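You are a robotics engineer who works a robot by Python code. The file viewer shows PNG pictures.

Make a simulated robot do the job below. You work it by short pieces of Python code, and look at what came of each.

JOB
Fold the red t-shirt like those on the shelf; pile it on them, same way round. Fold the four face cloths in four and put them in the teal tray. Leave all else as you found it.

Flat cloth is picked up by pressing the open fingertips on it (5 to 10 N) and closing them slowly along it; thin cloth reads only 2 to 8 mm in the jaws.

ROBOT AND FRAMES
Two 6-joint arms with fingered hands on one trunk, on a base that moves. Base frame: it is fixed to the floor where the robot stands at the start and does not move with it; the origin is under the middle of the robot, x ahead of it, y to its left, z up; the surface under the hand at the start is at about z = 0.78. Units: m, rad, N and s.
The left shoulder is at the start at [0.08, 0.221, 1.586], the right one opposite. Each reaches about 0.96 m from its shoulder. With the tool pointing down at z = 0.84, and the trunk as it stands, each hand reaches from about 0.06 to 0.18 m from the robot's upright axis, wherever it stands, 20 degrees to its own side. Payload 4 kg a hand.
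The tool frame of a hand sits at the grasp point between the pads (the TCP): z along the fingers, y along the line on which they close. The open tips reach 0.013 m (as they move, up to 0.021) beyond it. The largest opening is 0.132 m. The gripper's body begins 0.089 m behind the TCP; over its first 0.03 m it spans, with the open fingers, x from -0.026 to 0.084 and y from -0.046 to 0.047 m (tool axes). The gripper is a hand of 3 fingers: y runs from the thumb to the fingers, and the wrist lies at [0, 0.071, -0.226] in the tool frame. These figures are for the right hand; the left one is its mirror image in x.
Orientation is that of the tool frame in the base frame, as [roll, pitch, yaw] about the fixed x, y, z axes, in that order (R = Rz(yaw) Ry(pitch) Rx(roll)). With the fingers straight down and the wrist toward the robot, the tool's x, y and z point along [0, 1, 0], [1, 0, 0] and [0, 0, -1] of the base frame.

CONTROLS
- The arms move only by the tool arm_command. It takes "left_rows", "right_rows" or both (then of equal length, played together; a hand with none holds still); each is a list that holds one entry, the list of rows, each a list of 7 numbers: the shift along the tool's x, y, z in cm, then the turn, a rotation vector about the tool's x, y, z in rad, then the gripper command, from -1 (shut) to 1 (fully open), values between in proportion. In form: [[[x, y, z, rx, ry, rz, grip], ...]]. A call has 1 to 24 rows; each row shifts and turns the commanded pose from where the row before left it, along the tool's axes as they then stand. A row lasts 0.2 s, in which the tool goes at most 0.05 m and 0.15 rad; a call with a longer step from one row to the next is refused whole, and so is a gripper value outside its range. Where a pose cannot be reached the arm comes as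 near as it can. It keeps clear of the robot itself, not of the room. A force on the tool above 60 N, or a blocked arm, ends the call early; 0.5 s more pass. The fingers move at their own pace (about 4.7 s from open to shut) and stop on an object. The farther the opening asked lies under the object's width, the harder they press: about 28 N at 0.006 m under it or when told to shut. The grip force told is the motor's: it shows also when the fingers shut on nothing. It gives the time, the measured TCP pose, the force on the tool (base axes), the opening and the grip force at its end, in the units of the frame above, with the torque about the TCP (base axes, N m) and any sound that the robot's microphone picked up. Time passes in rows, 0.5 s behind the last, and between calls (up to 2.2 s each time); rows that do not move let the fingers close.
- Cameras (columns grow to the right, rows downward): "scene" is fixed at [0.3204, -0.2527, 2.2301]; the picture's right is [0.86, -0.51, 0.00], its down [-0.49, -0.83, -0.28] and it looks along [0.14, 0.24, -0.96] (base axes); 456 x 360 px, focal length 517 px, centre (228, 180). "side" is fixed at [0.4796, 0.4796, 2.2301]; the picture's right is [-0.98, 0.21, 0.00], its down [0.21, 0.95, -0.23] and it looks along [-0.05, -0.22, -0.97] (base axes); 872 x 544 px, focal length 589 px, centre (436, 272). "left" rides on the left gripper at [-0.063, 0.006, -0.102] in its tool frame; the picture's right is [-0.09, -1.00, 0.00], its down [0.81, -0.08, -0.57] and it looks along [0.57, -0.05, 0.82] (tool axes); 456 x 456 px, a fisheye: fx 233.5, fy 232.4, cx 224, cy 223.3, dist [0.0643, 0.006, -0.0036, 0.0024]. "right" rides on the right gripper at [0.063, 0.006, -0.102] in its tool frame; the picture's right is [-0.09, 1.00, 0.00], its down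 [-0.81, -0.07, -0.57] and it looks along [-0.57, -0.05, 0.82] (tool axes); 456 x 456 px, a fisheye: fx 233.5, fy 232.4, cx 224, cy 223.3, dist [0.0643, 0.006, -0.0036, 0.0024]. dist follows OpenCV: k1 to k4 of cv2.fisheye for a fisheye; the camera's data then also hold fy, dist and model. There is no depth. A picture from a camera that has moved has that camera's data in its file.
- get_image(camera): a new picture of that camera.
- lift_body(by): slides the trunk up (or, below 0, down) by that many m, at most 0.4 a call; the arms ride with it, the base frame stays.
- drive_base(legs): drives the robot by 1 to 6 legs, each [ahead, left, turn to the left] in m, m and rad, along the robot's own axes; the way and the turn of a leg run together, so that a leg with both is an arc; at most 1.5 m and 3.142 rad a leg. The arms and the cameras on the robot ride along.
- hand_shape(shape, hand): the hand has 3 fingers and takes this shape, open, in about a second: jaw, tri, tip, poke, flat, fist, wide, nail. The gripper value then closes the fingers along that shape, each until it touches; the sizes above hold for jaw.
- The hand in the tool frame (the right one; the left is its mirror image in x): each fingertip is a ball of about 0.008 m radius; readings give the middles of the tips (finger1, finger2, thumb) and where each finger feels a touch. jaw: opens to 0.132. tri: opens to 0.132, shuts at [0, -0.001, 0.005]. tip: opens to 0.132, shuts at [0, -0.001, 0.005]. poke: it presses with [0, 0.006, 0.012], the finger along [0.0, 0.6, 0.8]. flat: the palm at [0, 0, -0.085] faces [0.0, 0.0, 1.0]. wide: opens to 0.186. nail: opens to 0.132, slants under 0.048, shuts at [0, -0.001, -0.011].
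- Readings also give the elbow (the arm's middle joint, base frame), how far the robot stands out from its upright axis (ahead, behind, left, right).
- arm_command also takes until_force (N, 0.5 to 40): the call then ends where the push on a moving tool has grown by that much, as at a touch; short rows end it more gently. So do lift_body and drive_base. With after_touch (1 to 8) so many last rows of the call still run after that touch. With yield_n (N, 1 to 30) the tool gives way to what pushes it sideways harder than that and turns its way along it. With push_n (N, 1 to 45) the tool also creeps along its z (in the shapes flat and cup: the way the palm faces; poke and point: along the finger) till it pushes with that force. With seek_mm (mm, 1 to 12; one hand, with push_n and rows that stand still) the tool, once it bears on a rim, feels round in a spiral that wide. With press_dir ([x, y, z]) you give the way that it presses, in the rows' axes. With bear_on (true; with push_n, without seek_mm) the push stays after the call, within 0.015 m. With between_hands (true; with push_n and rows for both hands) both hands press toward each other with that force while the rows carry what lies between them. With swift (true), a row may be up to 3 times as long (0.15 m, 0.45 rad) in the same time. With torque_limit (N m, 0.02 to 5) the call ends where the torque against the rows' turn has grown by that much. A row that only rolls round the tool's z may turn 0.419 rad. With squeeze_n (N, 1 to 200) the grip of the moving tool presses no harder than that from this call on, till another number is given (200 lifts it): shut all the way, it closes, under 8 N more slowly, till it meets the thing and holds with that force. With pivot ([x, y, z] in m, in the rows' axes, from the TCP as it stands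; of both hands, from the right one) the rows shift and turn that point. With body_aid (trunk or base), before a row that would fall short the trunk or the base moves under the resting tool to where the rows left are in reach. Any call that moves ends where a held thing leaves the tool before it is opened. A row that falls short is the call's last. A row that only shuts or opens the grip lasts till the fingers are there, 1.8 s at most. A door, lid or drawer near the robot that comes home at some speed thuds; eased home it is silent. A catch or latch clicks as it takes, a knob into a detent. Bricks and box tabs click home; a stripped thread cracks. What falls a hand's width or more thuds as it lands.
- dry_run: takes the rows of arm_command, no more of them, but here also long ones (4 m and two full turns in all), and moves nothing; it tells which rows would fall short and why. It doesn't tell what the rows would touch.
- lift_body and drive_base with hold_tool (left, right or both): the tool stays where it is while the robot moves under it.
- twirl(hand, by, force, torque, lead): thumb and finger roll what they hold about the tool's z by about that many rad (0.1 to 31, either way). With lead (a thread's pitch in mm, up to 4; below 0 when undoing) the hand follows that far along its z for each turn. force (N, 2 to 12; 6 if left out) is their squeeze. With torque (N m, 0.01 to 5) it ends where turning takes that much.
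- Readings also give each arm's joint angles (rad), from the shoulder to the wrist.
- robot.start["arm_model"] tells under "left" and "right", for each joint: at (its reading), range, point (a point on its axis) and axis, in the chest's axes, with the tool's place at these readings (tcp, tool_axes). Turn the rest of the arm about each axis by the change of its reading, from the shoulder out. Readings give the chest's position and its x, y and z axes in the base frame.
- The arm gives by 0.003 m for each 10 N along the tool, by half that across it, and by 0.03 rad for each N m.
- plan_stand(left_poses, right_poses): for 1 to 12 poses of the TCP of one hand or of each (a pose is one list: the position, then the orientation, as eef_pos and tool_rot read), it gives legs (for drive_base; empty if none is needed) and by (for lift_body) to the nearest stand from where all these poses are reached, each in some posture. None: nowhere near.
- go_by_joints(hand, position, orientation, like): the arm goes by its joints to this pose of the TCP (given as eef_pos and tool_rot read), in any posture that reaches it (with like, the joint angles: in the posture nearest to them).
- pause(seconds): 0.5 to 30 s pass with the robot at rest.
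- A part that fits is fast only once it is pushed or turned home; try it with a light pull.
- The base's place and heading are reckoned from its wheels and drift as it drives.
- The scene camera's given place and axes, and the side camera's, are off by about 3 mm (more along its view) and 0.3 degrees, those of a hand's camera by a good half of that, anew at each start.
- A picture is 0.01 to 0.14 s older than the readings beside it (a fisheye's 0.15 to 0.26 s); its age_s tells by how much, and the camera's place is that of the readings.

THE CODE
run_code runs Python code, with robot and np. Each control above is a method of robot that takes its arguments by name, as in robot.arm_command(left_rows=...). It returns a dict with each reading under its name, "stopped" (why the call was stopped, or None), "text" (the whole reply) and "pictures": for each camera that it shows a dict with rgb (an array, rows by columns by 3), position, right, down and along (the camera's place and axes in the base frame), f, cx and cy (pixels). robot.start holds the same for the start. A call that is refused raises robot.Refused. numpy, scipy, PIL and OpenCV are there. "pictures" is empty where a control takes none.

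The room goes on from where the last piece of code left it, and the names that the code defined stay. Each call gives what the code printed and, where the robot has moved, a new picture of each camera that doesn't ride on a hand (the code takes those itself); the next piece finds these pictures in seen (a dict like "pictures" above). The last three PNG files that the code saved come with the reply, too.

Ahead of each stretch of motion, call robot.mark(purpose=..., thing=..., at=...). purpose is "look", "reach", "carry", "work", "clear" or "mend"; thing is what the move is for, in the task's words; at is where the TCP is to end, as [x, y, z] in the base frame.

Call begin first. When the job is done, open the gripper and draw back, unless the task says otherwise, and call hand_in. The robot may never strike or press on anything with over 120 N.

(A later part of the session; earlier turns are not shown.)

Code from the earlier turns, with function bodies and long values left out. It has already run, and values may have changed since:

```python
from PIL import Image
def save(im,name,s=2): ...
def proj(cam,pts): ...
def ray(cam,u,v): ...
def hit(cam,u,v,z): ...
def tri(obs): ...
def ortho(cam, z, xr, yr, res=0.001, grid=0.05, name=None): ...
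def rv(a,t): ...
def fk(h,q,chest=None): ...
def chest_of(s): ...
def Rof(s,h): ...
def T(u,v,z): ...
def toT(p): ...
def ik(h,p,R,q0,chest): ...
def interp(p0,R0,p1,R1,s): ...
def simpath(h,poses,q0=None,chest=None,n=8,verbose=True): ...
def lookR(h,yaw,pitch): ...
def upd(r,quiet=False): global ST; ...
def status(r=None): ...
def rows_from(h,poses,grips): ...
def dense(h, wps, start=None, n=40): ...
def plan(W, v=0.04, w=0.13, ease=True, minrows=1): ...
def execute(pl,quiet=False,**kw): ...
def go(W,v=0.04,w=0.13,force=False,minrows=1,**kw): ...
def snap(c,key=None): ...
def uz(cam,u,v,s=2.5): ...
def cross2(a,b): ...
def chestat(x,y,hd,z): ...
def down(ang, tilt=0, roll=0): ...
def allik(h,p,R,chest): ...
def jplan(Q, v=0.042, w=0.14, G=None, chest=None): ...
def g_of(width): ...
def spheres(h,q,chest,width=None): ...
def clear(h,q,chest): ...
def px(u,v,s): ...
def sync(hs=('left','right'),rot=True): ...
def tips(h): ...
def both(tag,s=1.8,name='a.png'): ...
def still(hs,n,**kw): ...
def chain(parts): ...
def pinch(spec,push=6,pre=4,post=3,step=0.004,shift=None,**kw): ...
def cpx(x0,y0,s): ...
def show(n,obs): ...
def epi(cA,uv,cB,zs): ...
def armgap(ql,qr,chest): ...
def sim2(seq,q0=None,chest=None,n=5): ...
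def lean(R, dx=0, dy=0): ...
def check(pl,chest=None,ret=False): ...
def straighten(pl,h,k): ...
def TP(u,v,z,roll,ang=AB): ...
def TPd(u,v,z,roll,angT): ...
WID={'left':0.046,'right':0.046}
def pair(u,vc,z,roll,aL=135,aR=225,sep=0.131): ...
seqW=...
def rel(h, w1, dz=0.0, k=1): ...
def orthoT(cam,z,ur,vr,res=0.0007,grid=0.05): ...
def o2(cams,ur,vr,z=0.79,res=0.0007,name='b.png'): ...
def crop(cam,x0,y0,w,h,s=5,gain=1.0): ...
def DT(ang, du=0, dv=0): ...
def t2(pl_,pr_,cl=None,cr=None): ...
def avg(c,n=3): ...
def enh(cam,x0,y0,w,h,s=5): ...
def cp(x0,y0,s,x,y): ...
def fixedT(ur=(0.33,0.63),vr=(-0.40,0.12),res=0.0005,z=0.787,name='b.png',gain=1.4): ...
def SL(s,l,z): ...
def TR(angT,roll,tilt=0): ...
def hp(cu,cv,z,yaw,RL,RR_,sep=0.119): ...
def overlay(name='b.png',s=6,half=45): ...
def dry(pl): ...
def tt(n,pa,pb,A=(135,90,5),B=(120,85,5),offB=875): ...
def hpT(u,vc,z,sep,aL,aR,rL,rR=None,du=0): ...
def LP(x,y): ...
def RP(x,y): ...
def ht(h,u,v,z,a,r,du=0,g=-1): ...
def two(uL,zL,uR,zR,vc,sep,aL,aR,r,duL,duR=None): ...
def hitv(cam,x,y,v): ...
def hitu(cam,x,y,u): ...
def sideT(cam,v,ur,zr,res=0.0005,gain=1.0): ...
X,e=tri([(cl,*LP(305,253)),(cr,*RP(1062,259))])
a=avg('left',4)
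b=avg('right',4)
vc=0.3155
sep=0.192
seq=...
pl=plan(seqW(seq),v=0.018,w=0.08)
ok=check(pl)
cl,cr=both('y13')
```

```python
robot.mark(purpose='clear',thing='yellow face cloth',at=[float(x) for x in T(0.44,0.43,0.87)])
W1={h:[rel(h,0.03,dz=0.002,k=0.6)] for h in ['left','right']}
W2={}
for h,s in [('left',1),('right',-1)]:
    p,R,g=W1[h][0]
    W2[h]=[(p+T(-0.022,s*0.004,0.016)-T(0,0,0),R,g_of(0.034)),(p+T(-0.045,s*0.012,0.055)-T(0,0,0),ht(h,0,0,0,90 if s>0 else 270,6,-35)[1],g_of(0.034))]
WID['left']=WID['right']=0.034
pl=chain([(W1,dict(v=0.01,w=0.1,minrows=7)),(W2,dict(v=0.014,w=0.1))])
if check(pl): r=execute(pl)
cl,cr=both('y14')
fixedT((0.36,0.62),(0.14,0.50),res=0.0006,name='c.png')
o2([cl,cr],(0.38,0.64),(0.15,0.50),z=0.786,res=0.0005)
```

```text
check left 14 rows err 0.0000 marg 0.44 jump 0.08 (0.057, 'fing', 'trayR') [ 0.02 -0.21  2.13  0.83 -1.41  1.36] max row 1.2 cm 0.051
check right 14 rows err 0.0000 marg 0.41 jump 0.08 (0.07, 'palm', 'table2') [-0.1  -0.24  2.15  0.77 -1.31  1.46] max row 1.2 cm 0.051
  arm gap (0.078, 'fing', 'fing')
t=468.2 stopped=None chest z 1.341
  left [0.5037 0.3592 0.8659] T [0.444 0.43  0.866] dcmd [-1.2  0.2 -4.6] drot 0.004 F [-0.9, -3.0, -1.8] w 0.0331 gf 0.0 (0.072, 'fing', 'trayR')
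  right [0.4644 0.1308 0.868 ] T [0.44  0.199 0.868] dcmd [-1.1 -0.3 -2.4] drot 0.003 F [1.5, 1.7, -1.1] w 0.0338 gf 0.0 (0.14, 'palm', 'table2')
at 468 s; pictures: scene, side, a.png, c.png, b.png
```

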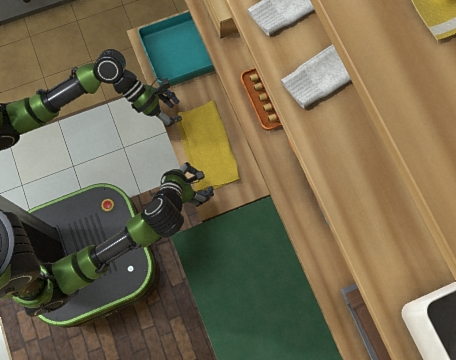

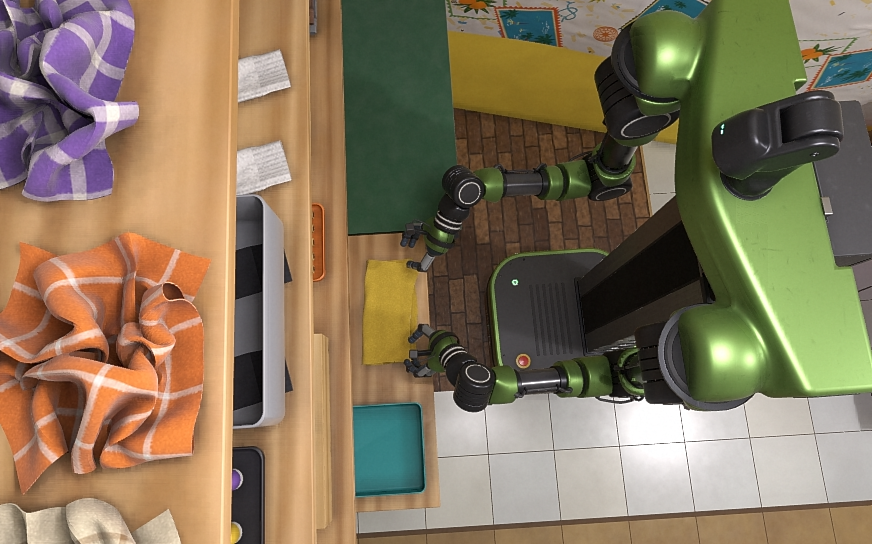

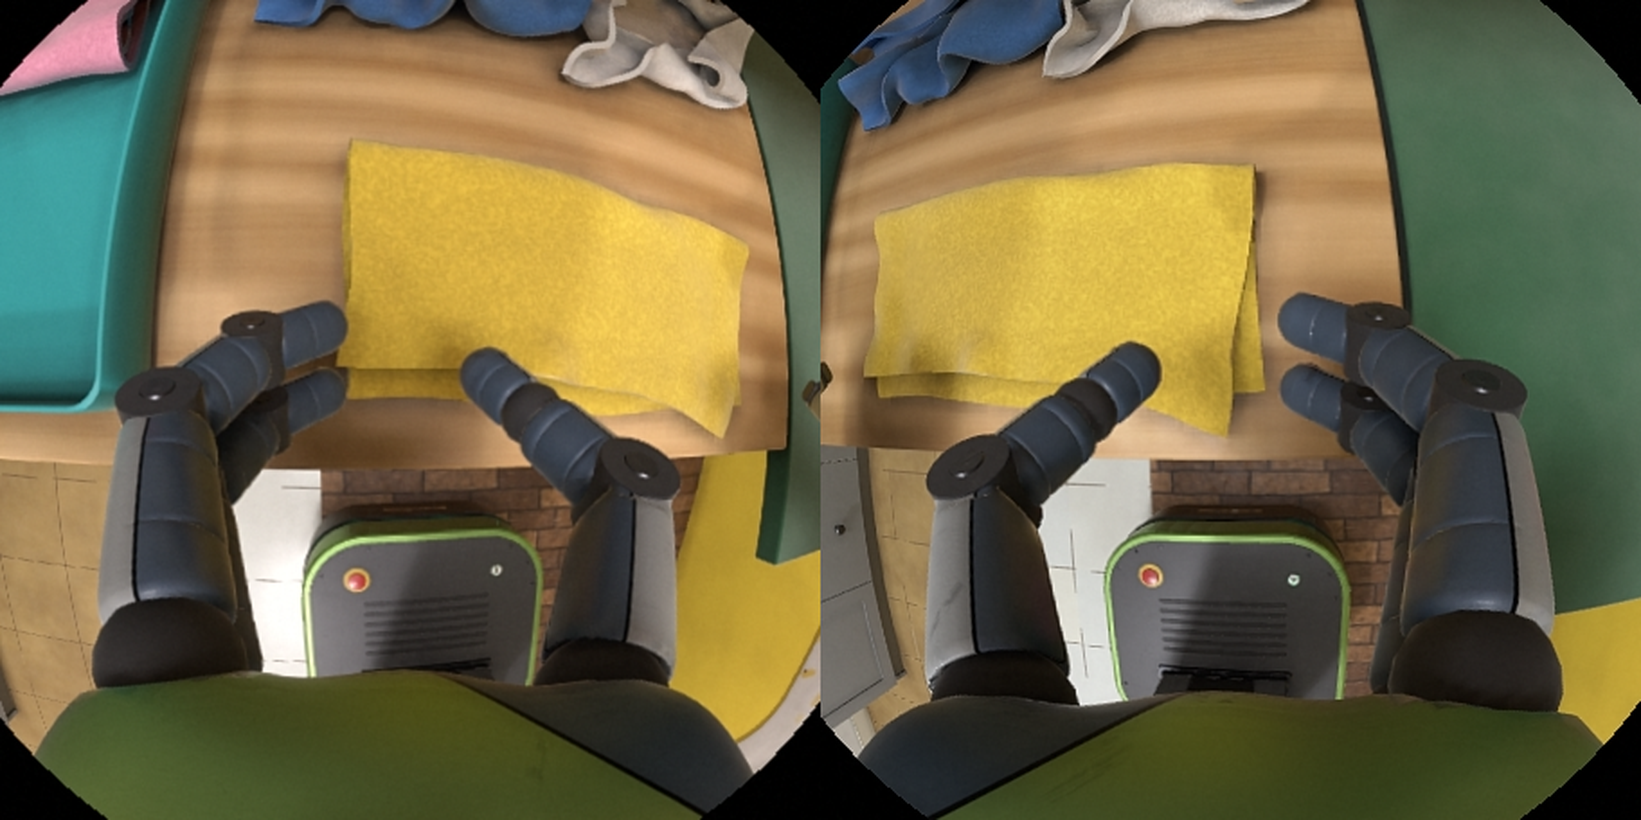

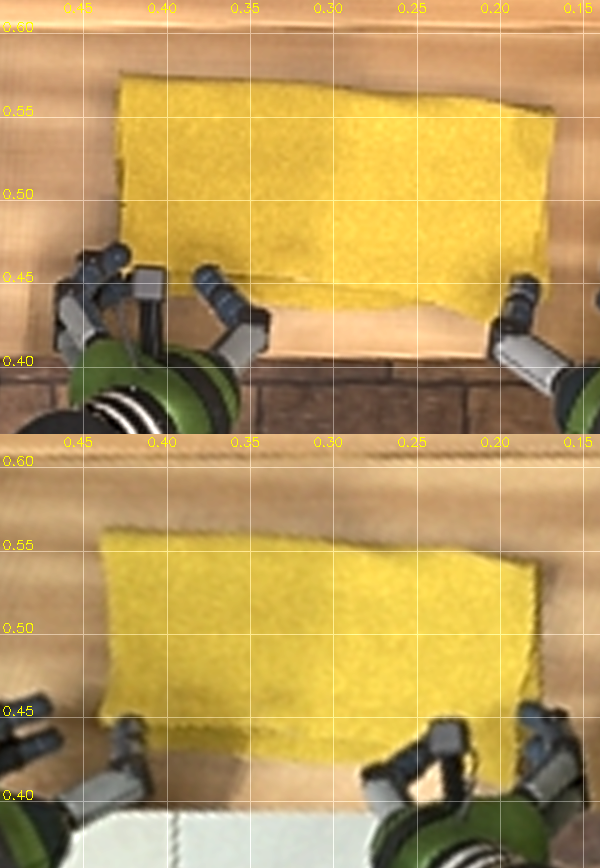

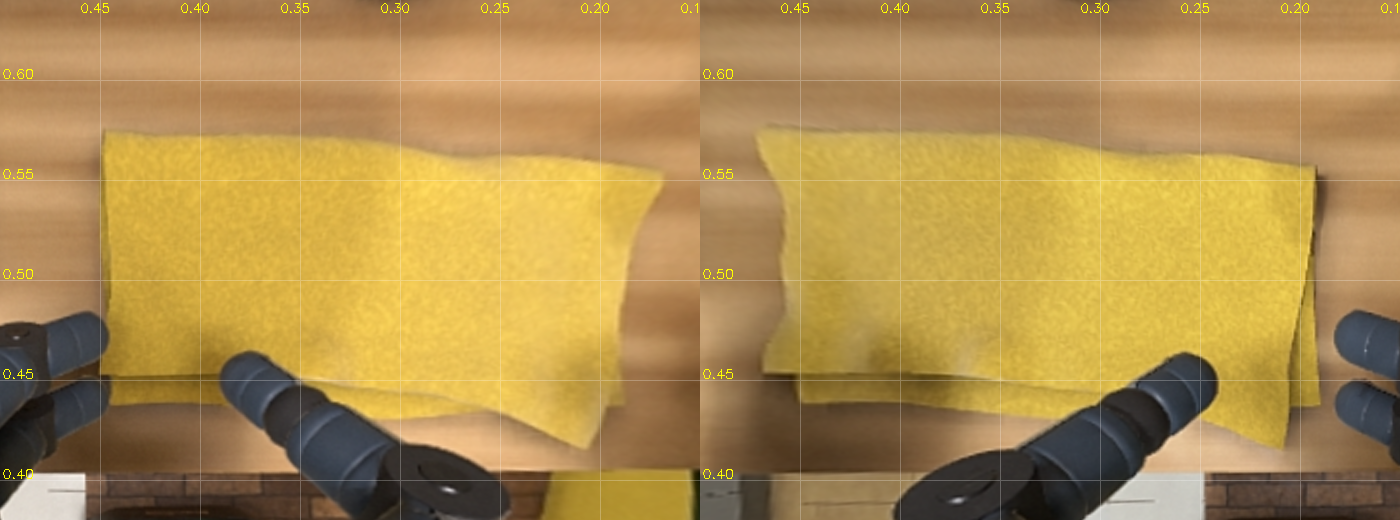

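```python
robot.mark(purpose='work',thing='yellow face cloth',at=[float(x) for x in T(0.538,0.232,0.803)])
WID['left']=0.031
W1={'left':[ht('left',0.485,0.435,0.85,91,5,-14,g_of(0.031)),ht('left',0.507,0.435,0.828,91,4,-3,g_of(0.031))],
    'right':[ht('right',0.495,0.235,0.84,270,10,-16,g_of(0.034)),ht('right',0.513,0.241,0.808,270,10,-2,g_of(0.034))]}
W2={'left':[ht('left',0.509,0.435,0.822,91,4,-1,g_of(0.031)),ht('left',0.51,0.435,0.812,91,4,0,g_of(0.031)),ht('left',0.51,0.435,0.806,91,4,0,g_of(0.031))],
    'right':[ht('right',0.515,0.241,0.8025,270,10,0,g_of(0.034)),ht('right',0.538,0.233,0.8025,270,10,0,g_of(0.034)),ht('right',0.538,0.233,0.83,270,10,-2,g_of(0.034))]}
pl=chain([(W1,dict(v=0.022,w=0.11)),(W2,dict(v=0.008,w=0.1))])
if check(pl): r=execute(pl)
cl,cr=both('y15')
o2([cl,cr],(0.38,0.64),(0.15,0.50),z=0.786,res=0.0005)
fixedT((0.36,0.62),(0.14,0.50),res=0.0006,name='c.png'); print([np.round(toT(t),3) for t in tips('left')])
```

```text
check left 16 rows err 0.0000 marg 0.26 jump 0.10 (0.044, 'fing', 'trayR') [-0.    0.28  1.5   0.78 -1.72  1.72] max row 1.3 cm 0.102
check right 16 rows err 0.0000 marg 0.39 jump 0.13 (0.043, 'wrist', 'shelf1') [-0.09  0.33  1.47  0.87 -1.62  1.78] max row 2.0 cm 0.102
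  arm gap (0.082, 'fing', 'fing')
t=471.8 stopped=None chest z 1.341
  left [0.5682 0.3538 0.8017] T [0.509 0.435 0.802] dcmd [-1.1 -0.  -4.3] drot 0.004 F [-0.9, -0.8, 1.0] w 0.031 gf 0.0 (0.042, 'fing', 'trayR')
  right [0.5659 0.1497 0.8275] T [0.537 0.233 0.828] dcmd [-0.9 -0.2 -2.5] drot 0.003 F [0.5, -0.1, 0.1] w 0.0335 gf 0.1 (0.044, 'wrist', 'shelf1')
[array([0.521, 0.458, 0.796]), array([0.496, 0.458, 0.796]), array([0.509, 0.41 , 0.799])]
at 472 s; pictures: scene, side, a.png, b.png, c.png
```

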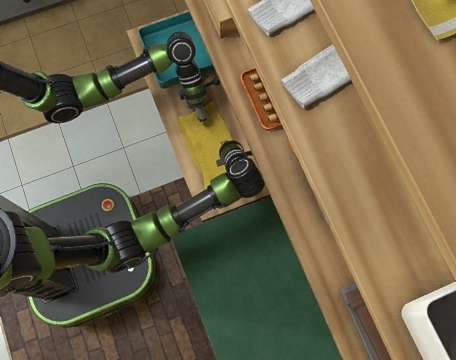

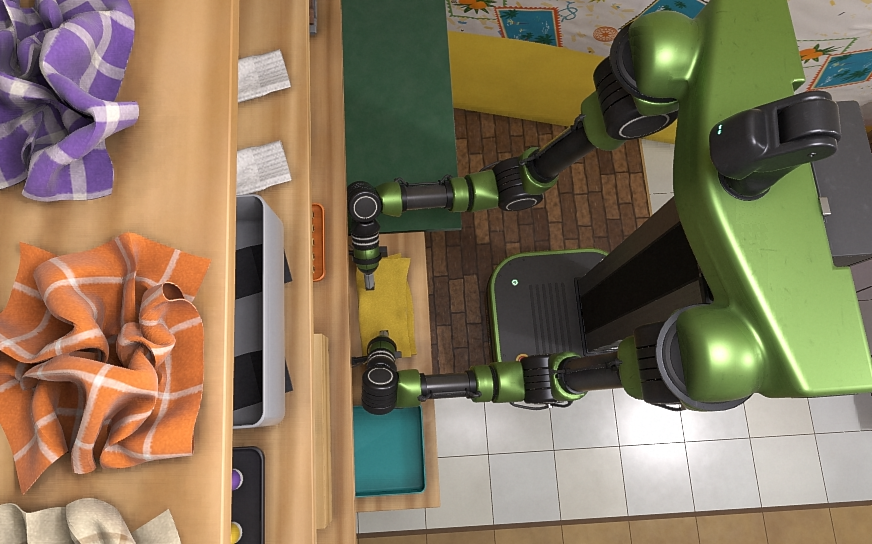

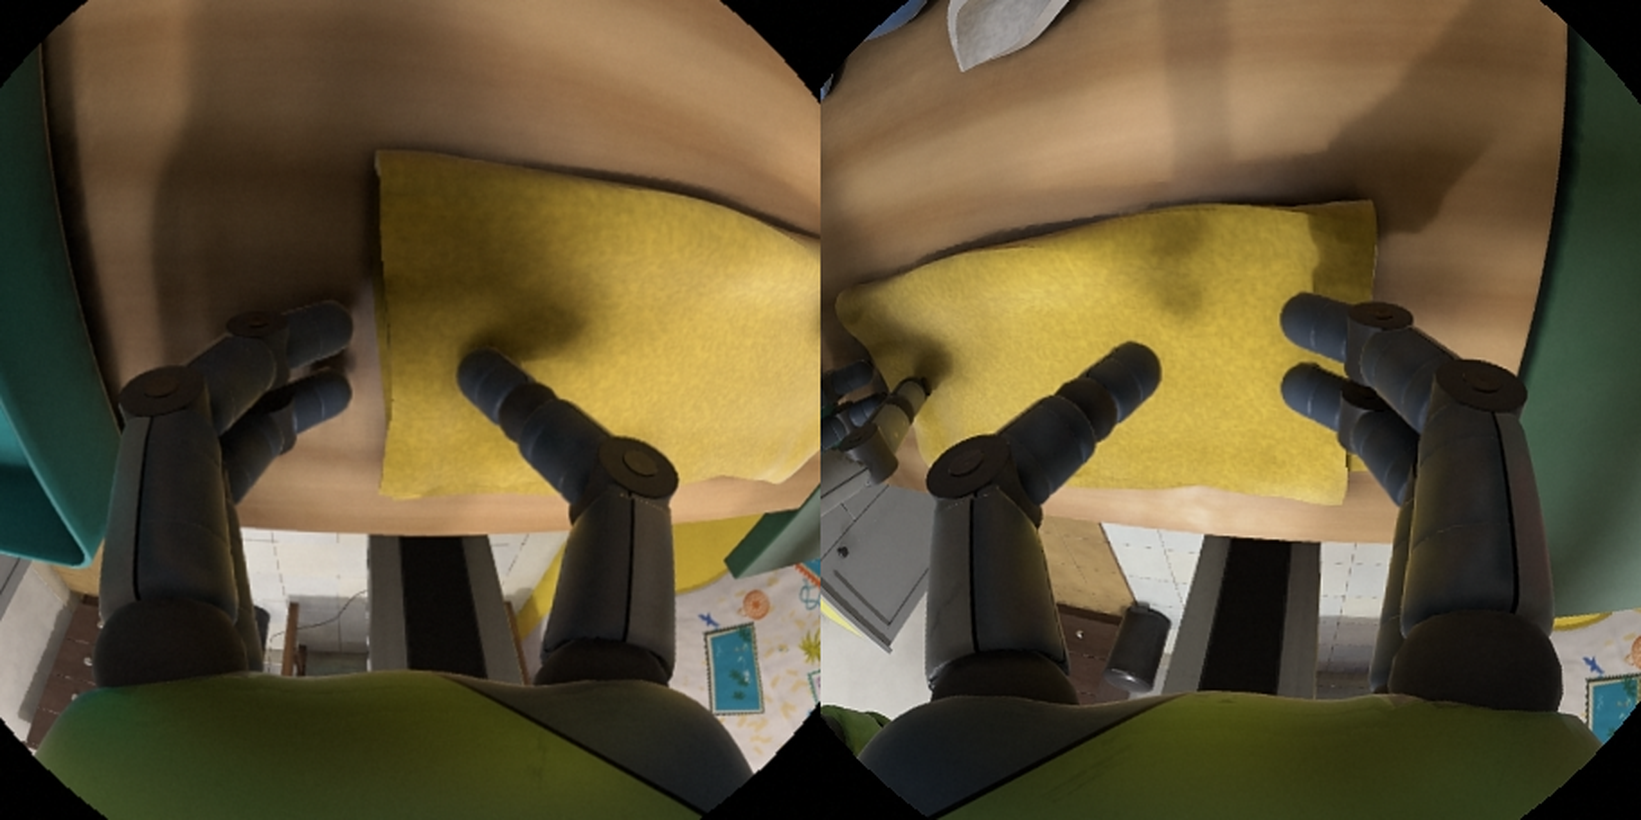

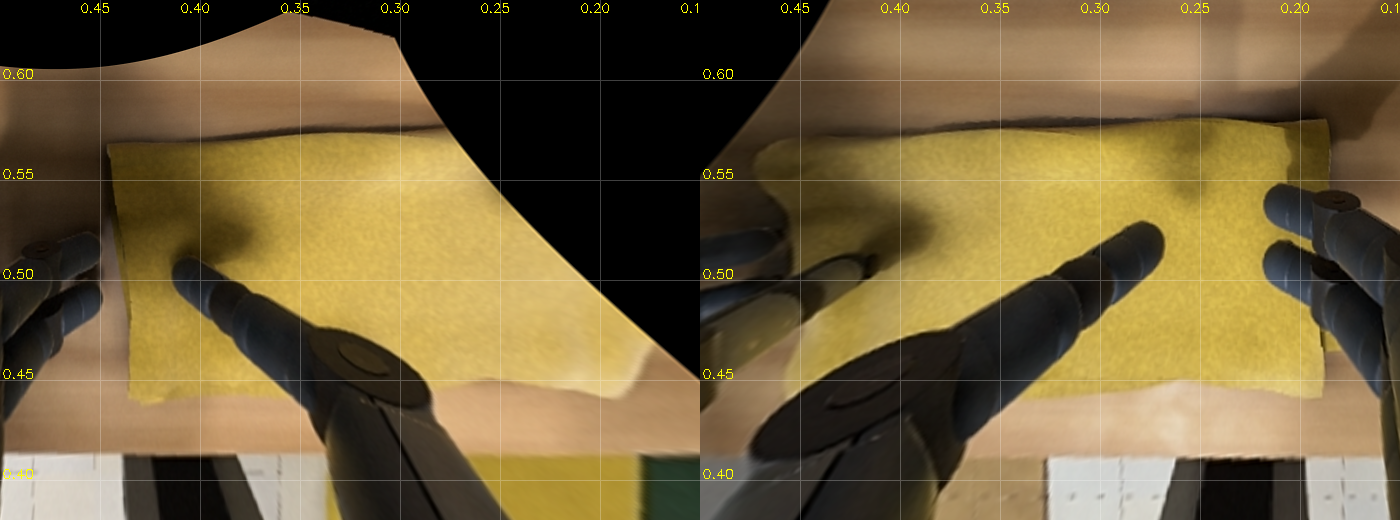

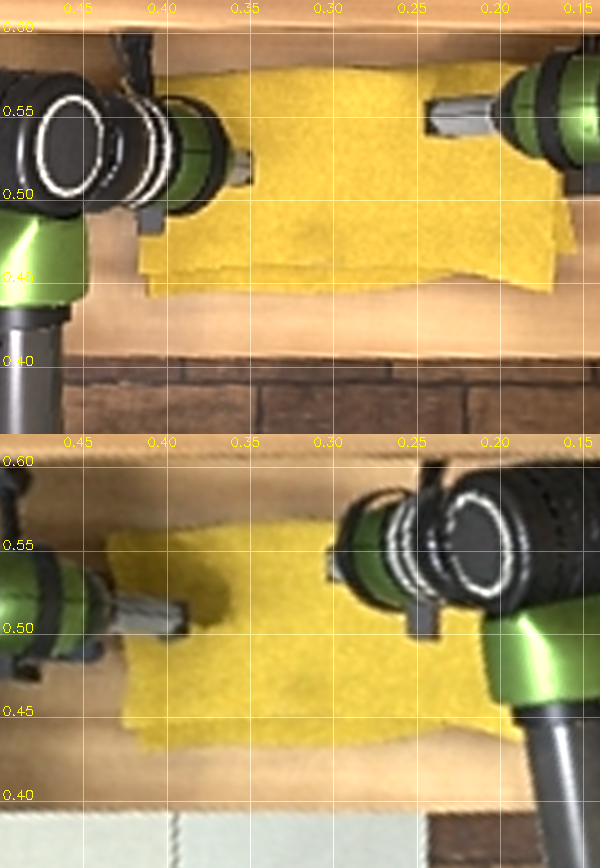

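```python
WID['left']=0.042
W={'left':[ht('left',0.51,0.425,0.83,91,3,0,g_of(0.036)),ht('left',0.511,0.33,0.832,93,1,0,g_of(0.042)),ht('left',0.512,0.3125,0.811,93,0,0,g_of(0.042))],
   'right':[ht('right',0.535,0.19,0.85,268,18,-6,g_of(0.034)),ht('right',0.53,0.11,0.87,264,36,-10,g_of(0.034)),ht('right',0.53,0.09,0.872,262,42,-10,g_of(0.034))]}
robot.mark(purpose='reach',thing='yellow face cloth',at=[float(x) for x in W['left'][-1][0]])
r=go(W,v=0.025,w=0.11)
cl,cr=both('y16'); print([np.round(toT(t),3) for t in tips('left')])
o2([cl,cr],(0.38,0.64),(0.15,0.50),z=0.786,res=0.0005)
```

```text
check left 8 rows err 0.0000 marg 0.26 jump 0.05 (0.034, 'wrist', 'shelf1') [-0.28  0.32  1.47  0.66 -1.54  1.96] max row 2.4 cm 0.013
check right 8 rows err 0.0000 marg 0.20 jump 0.09 (0.043, 'wrist', 'shelf1') [ 0.41  0.27  1.39  1.48 -1.81  1.47] max row 2.4 cm 0.093
  arm gap (0.101, 'fing', 'fing')
t=474.7 stopped=None chest z 1.341
  left [0.5519 0.2319 0.8064] T [0.511 0.312 0.806] dcmd [-1.1 -0.5 -4.6] drot 0.004 F [-0.6, -0.6, 0.5] w 0.0403 gf 0.1 (0.055, 'wrist', 'shelf1')
  right [0.5373 0.0103 0.8698] T [0.53  0.091 0.87 ] dcmd [-0.2  0.6 -2.2] drot 0.005 F [1.7, 0.2, 2.2] w 0.0335 gf 0.1 (0.11, 'wrist', 'shelf1')
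[array([0.522, 0.34 , 0.801]), array([0.498, 0.34 , 0.801]), array([0.512, 0.282, 0.801])]
at 475 s; pictures: scene, side, a.png, b.png
```

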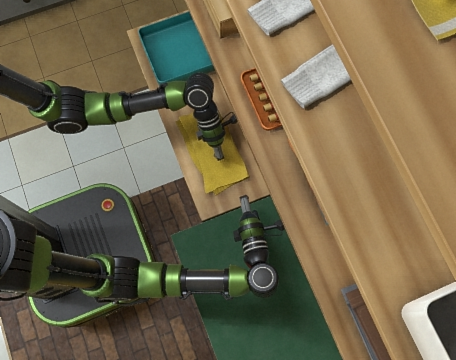

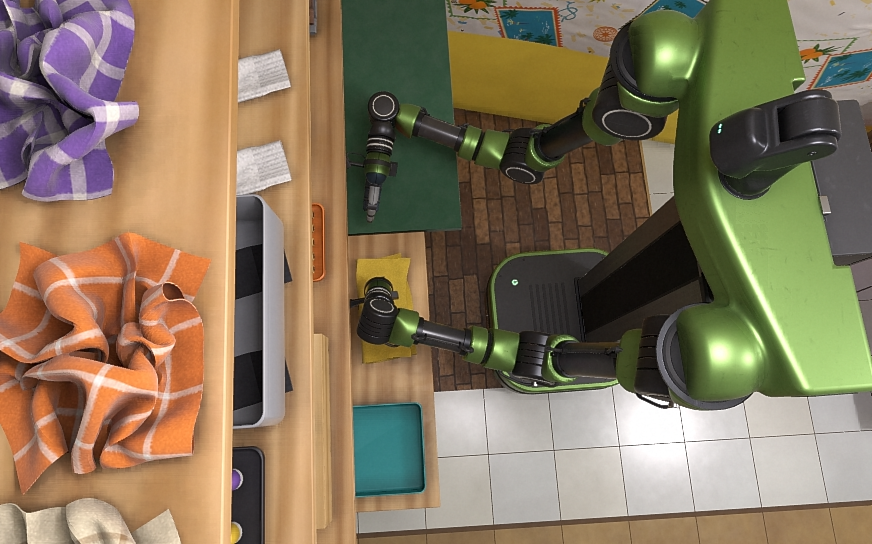

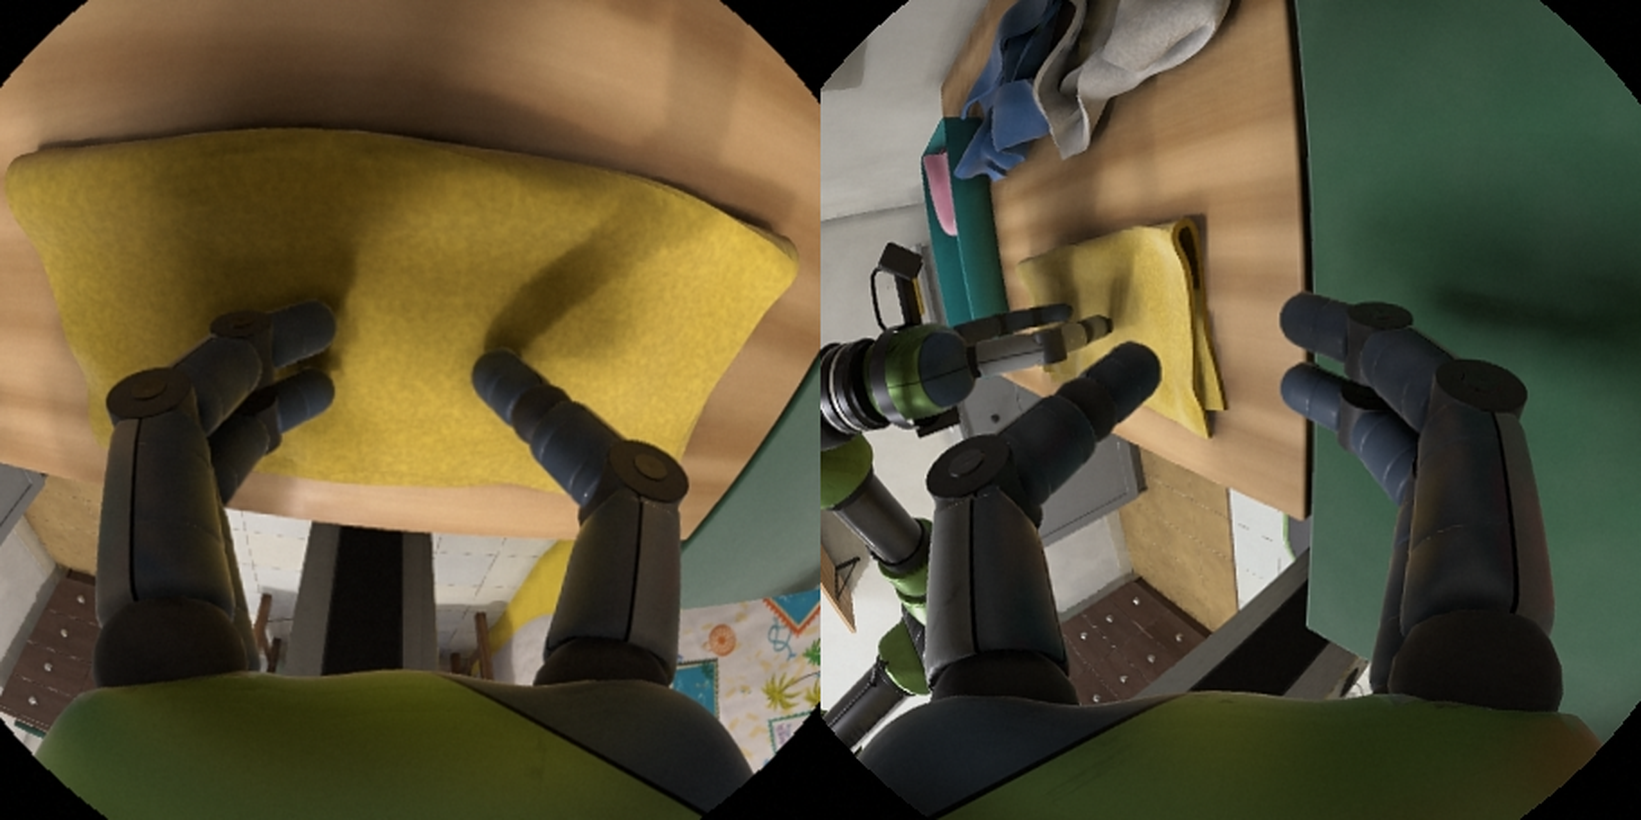

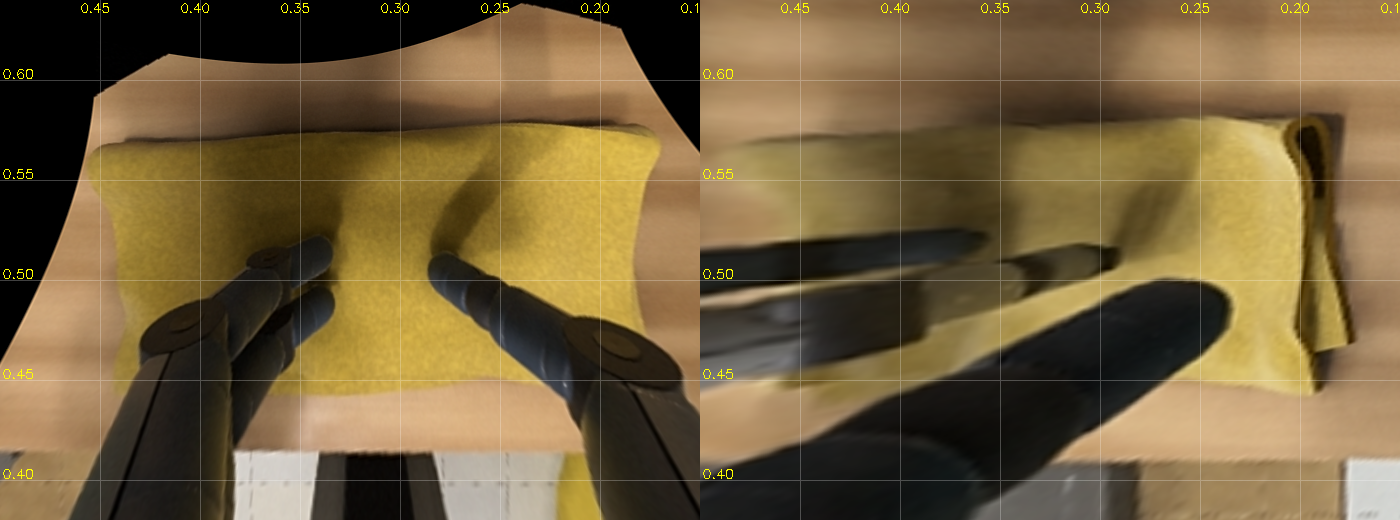

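```python
r=pinch({'left':0},push=8,pre=5,shift={'left':T(0,0.001,0)-T(0,0,0)})
cl,cr=both('y17')
```

```text
t=480.9 stopped=None chest z 1.341
  left [0.5527 0.2331 0.7976] T [0.512 0.313 0.798] dcmd [0. 0. 0.] drot 0.003 F [-1.5, 0.7, 8.6] w 0.0126 gf 27.7 (0.064, 'wrist', 'shelf1')
  right [0.5371 0.0104 0.87  ] T [0.53  0.091 0.87 ] dcmd [-0.4  0.7 -2. ] drot 0.006 F [1.9, 0.2, 1.7] w 0.0335 gf 0.0 (0.11, 'wrist', 'shelf1')
left [[-0.0119, 0.0094, 0.0027], [0.0119, 0.0092, 0.0023], [0.0003, -0.0079, 0.001]]
at 481 s; pictures: scene, side, a.png
```

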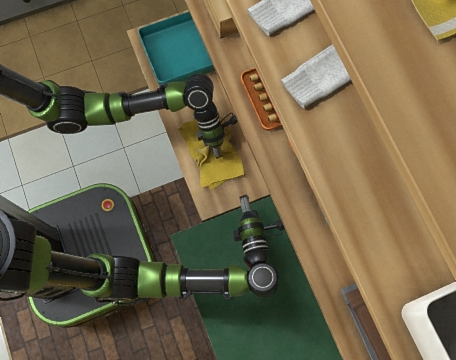

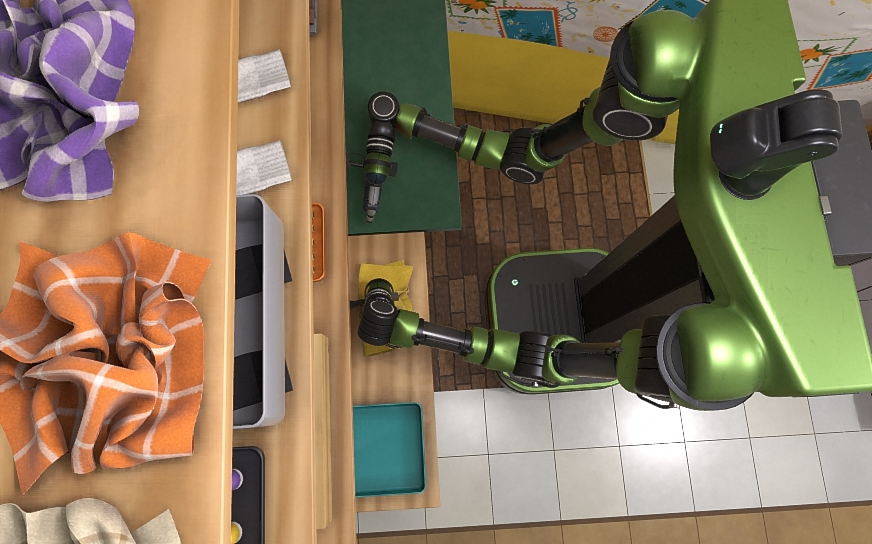

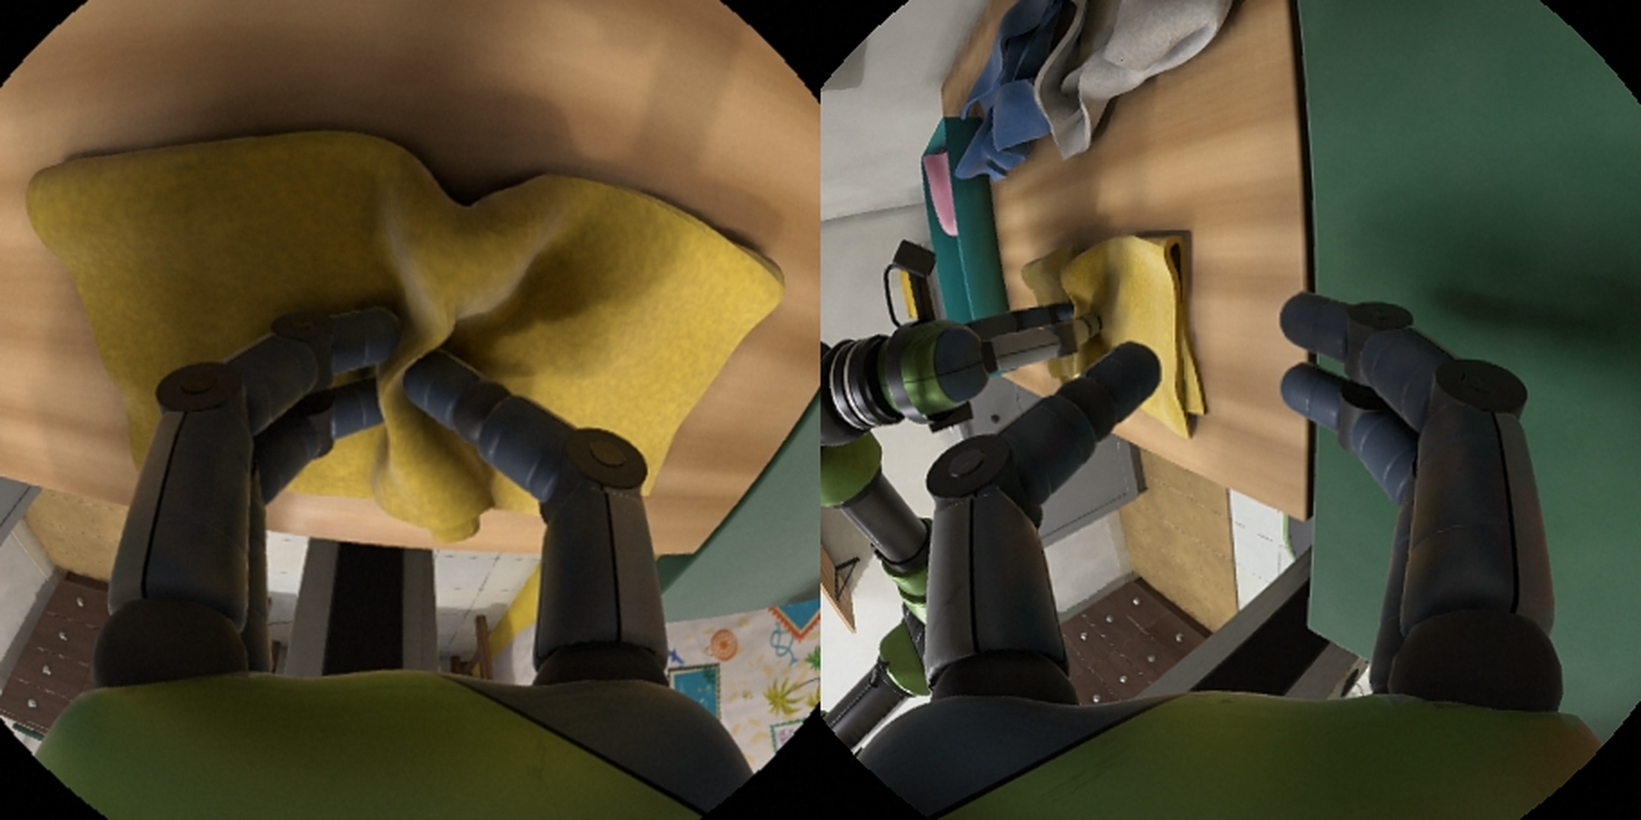

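```python
seq=[ht('left',0.511,0.313,0.84,93,0,-3),ht('left',0.495,0.313,0.90,93,2,-9),ht('left',0.475,0.32,0.955,100,6,-10)]
robot.mark(purpose='work',thing='yellow face cloth',at=[float(x) for x in seq[-1][0]])
r=go({'left':seq},v=0.018,w=0.09)
cl,cr=both('y18')
Image.fromarray(np.array(crop(cr,0,60,260,260,3.5,1.3))).save('b.png')
```

```text
check left 11 rows err 0.0000 marg 0.35 jump 0.07 (0.026, 'wrist', 'shelf1') [-0.27  0.21  2.03  0.68 -1.66  2.2 ] max row 1.6 cm 0.040
  arm gap (0.129, 'fing', 'tip')
t=483.5 stopped=None chest z 1.341
  left [0.5161 0.2454 0.9519] T [0.474 0.32  0.952] dcmd [-1.4  0.  -3.1] drot 0.003 F [-0.8, -1.4, -1.2] w 0.0122 gf 28.4 (0.057, 'cam', 'shelf1')
  right [0.5371 0.0104 0.8698] T [0.53  0.091 0.87 ] dcmd [-0.4  0.7 -2.2] drot 0.005 F [2.0, 0.4, 2.0] w 0.0335 gf 0.0 (0.111, 'wrist', 'shelf1')
at 483 s; pictures: scene, side, a.png, b.png
```

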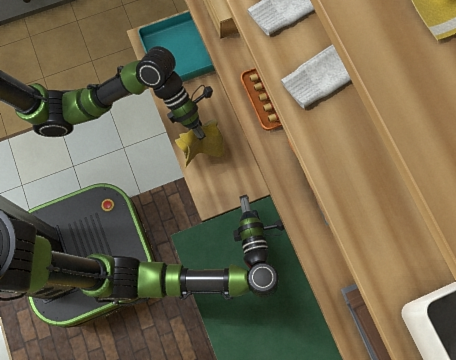

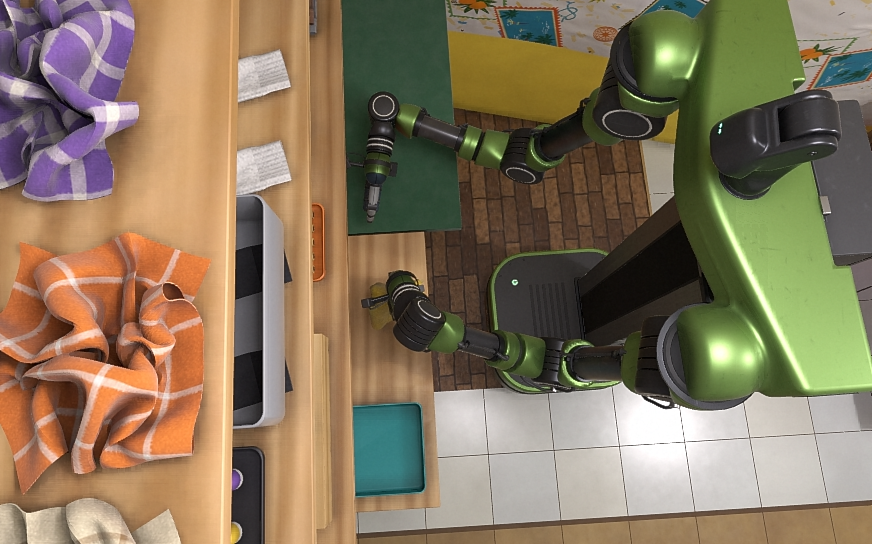

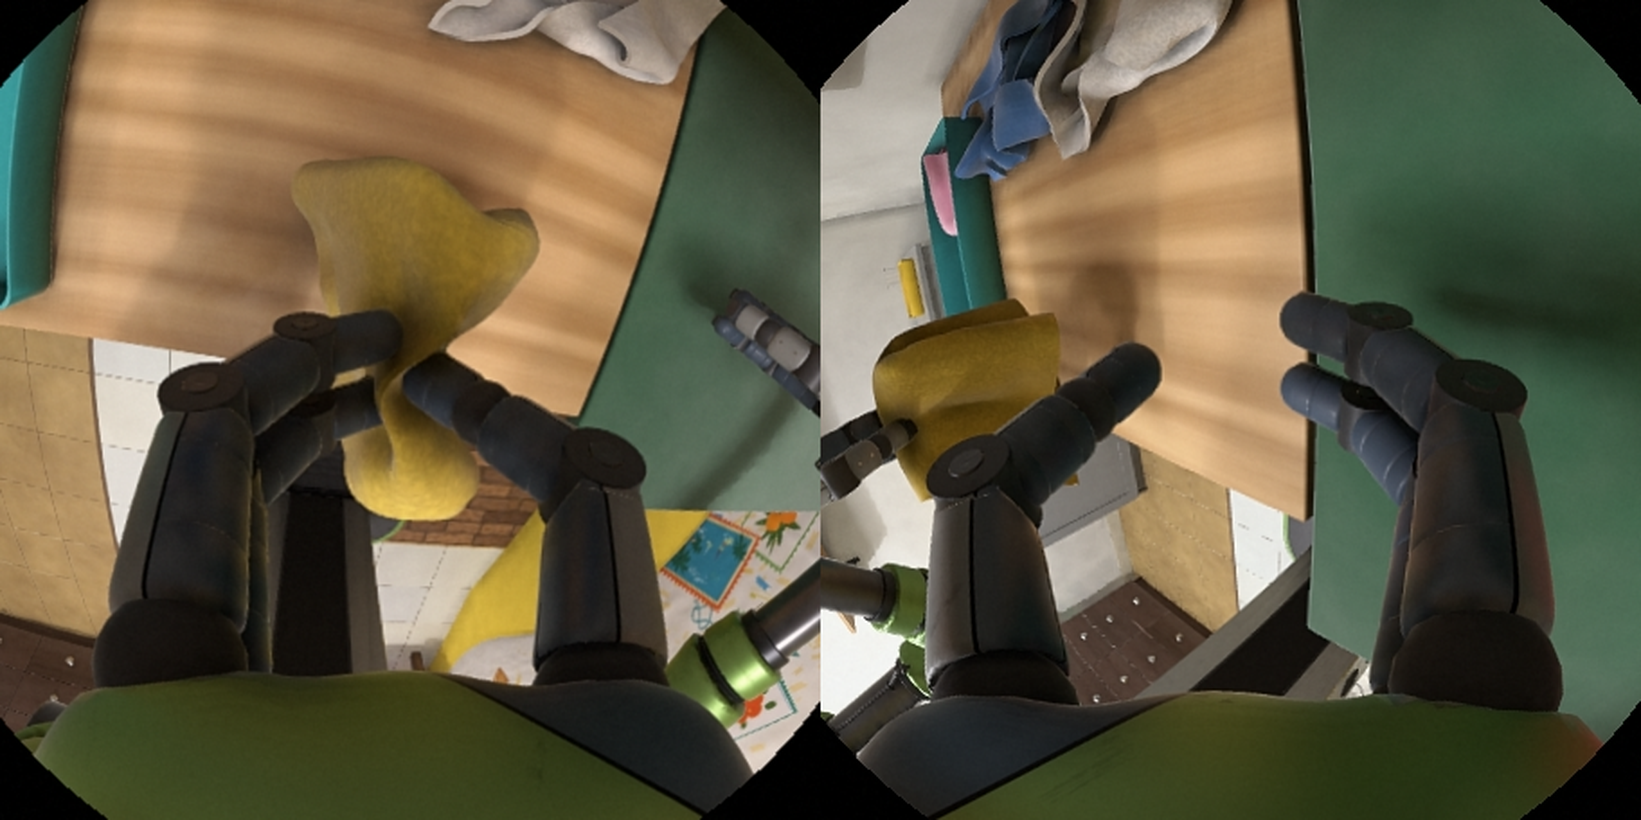

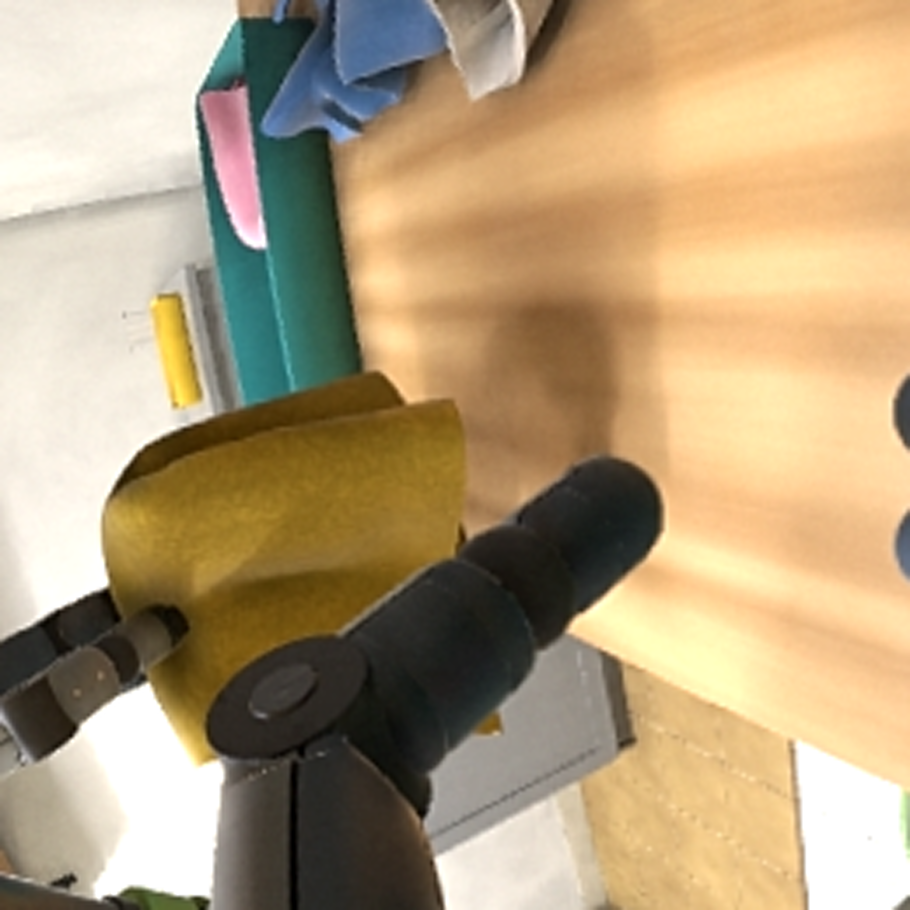

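```python
robot.mark(purpose='carry',thing='yellow face cloth',at=[float(x) for x in T(0.64,0.643,0.845)])
seq=[ht('left',0.47,0.42,0.98,130,22,-4),ht('left',0.50,0.56,0.985,168,38,0),ht('left',0.58,0.643,0.97,180,45,0)]
pl=plan({'left':seq},v=0.032,w=0.12); ok=check(pl)
if ok and dry(pl): r=execute(pl)
cl,cr=both('y19'); ca=avg('right',5)
Image.fromarray(np.hstack([sideT(ca,0.585,(0.48,0.78),(0.78,1.02),0.0004,1.5),sideT(ca,0.70,(0.48,0.78),(0.78,1.02),0.0004,1.5)])).save('c.png')
```

```text
check left 16 rows err 0.0000 marg 0.28 jump 0.08 (0.053, 'cam', 'shelf1') [ 0.34  0.01  2.01  0.63 -0.64  2.58] max row 3.0 cm 0.114
  arm gap (0.184, 'fing', 'fing')
dry: ['every row is in reach']
t=487.8 stopped=None chest z 1.341
  left [0.6694 0.5489 0.9666] T [0.58  0.643 0.967] dcmd [-0.2 -0.1 -3.4] drot 0.003 F [-1.6, -4.2, -2.2] w 0.0115 gf 27.7 (0.067, 'palm', 'shelf1')
  right [0.5371 0.0109 0.8698] T [0.529 0.091 0.87 ] dcmd [-0.4  1.2 -2.2] drot 0.005 F [1.8, 0.1, 1.8] w 0.0335 gf 0.1 (0.11, 'wrist', 'shelf1')
at 488 s; pictures: scene, side, a.png, c.png
```

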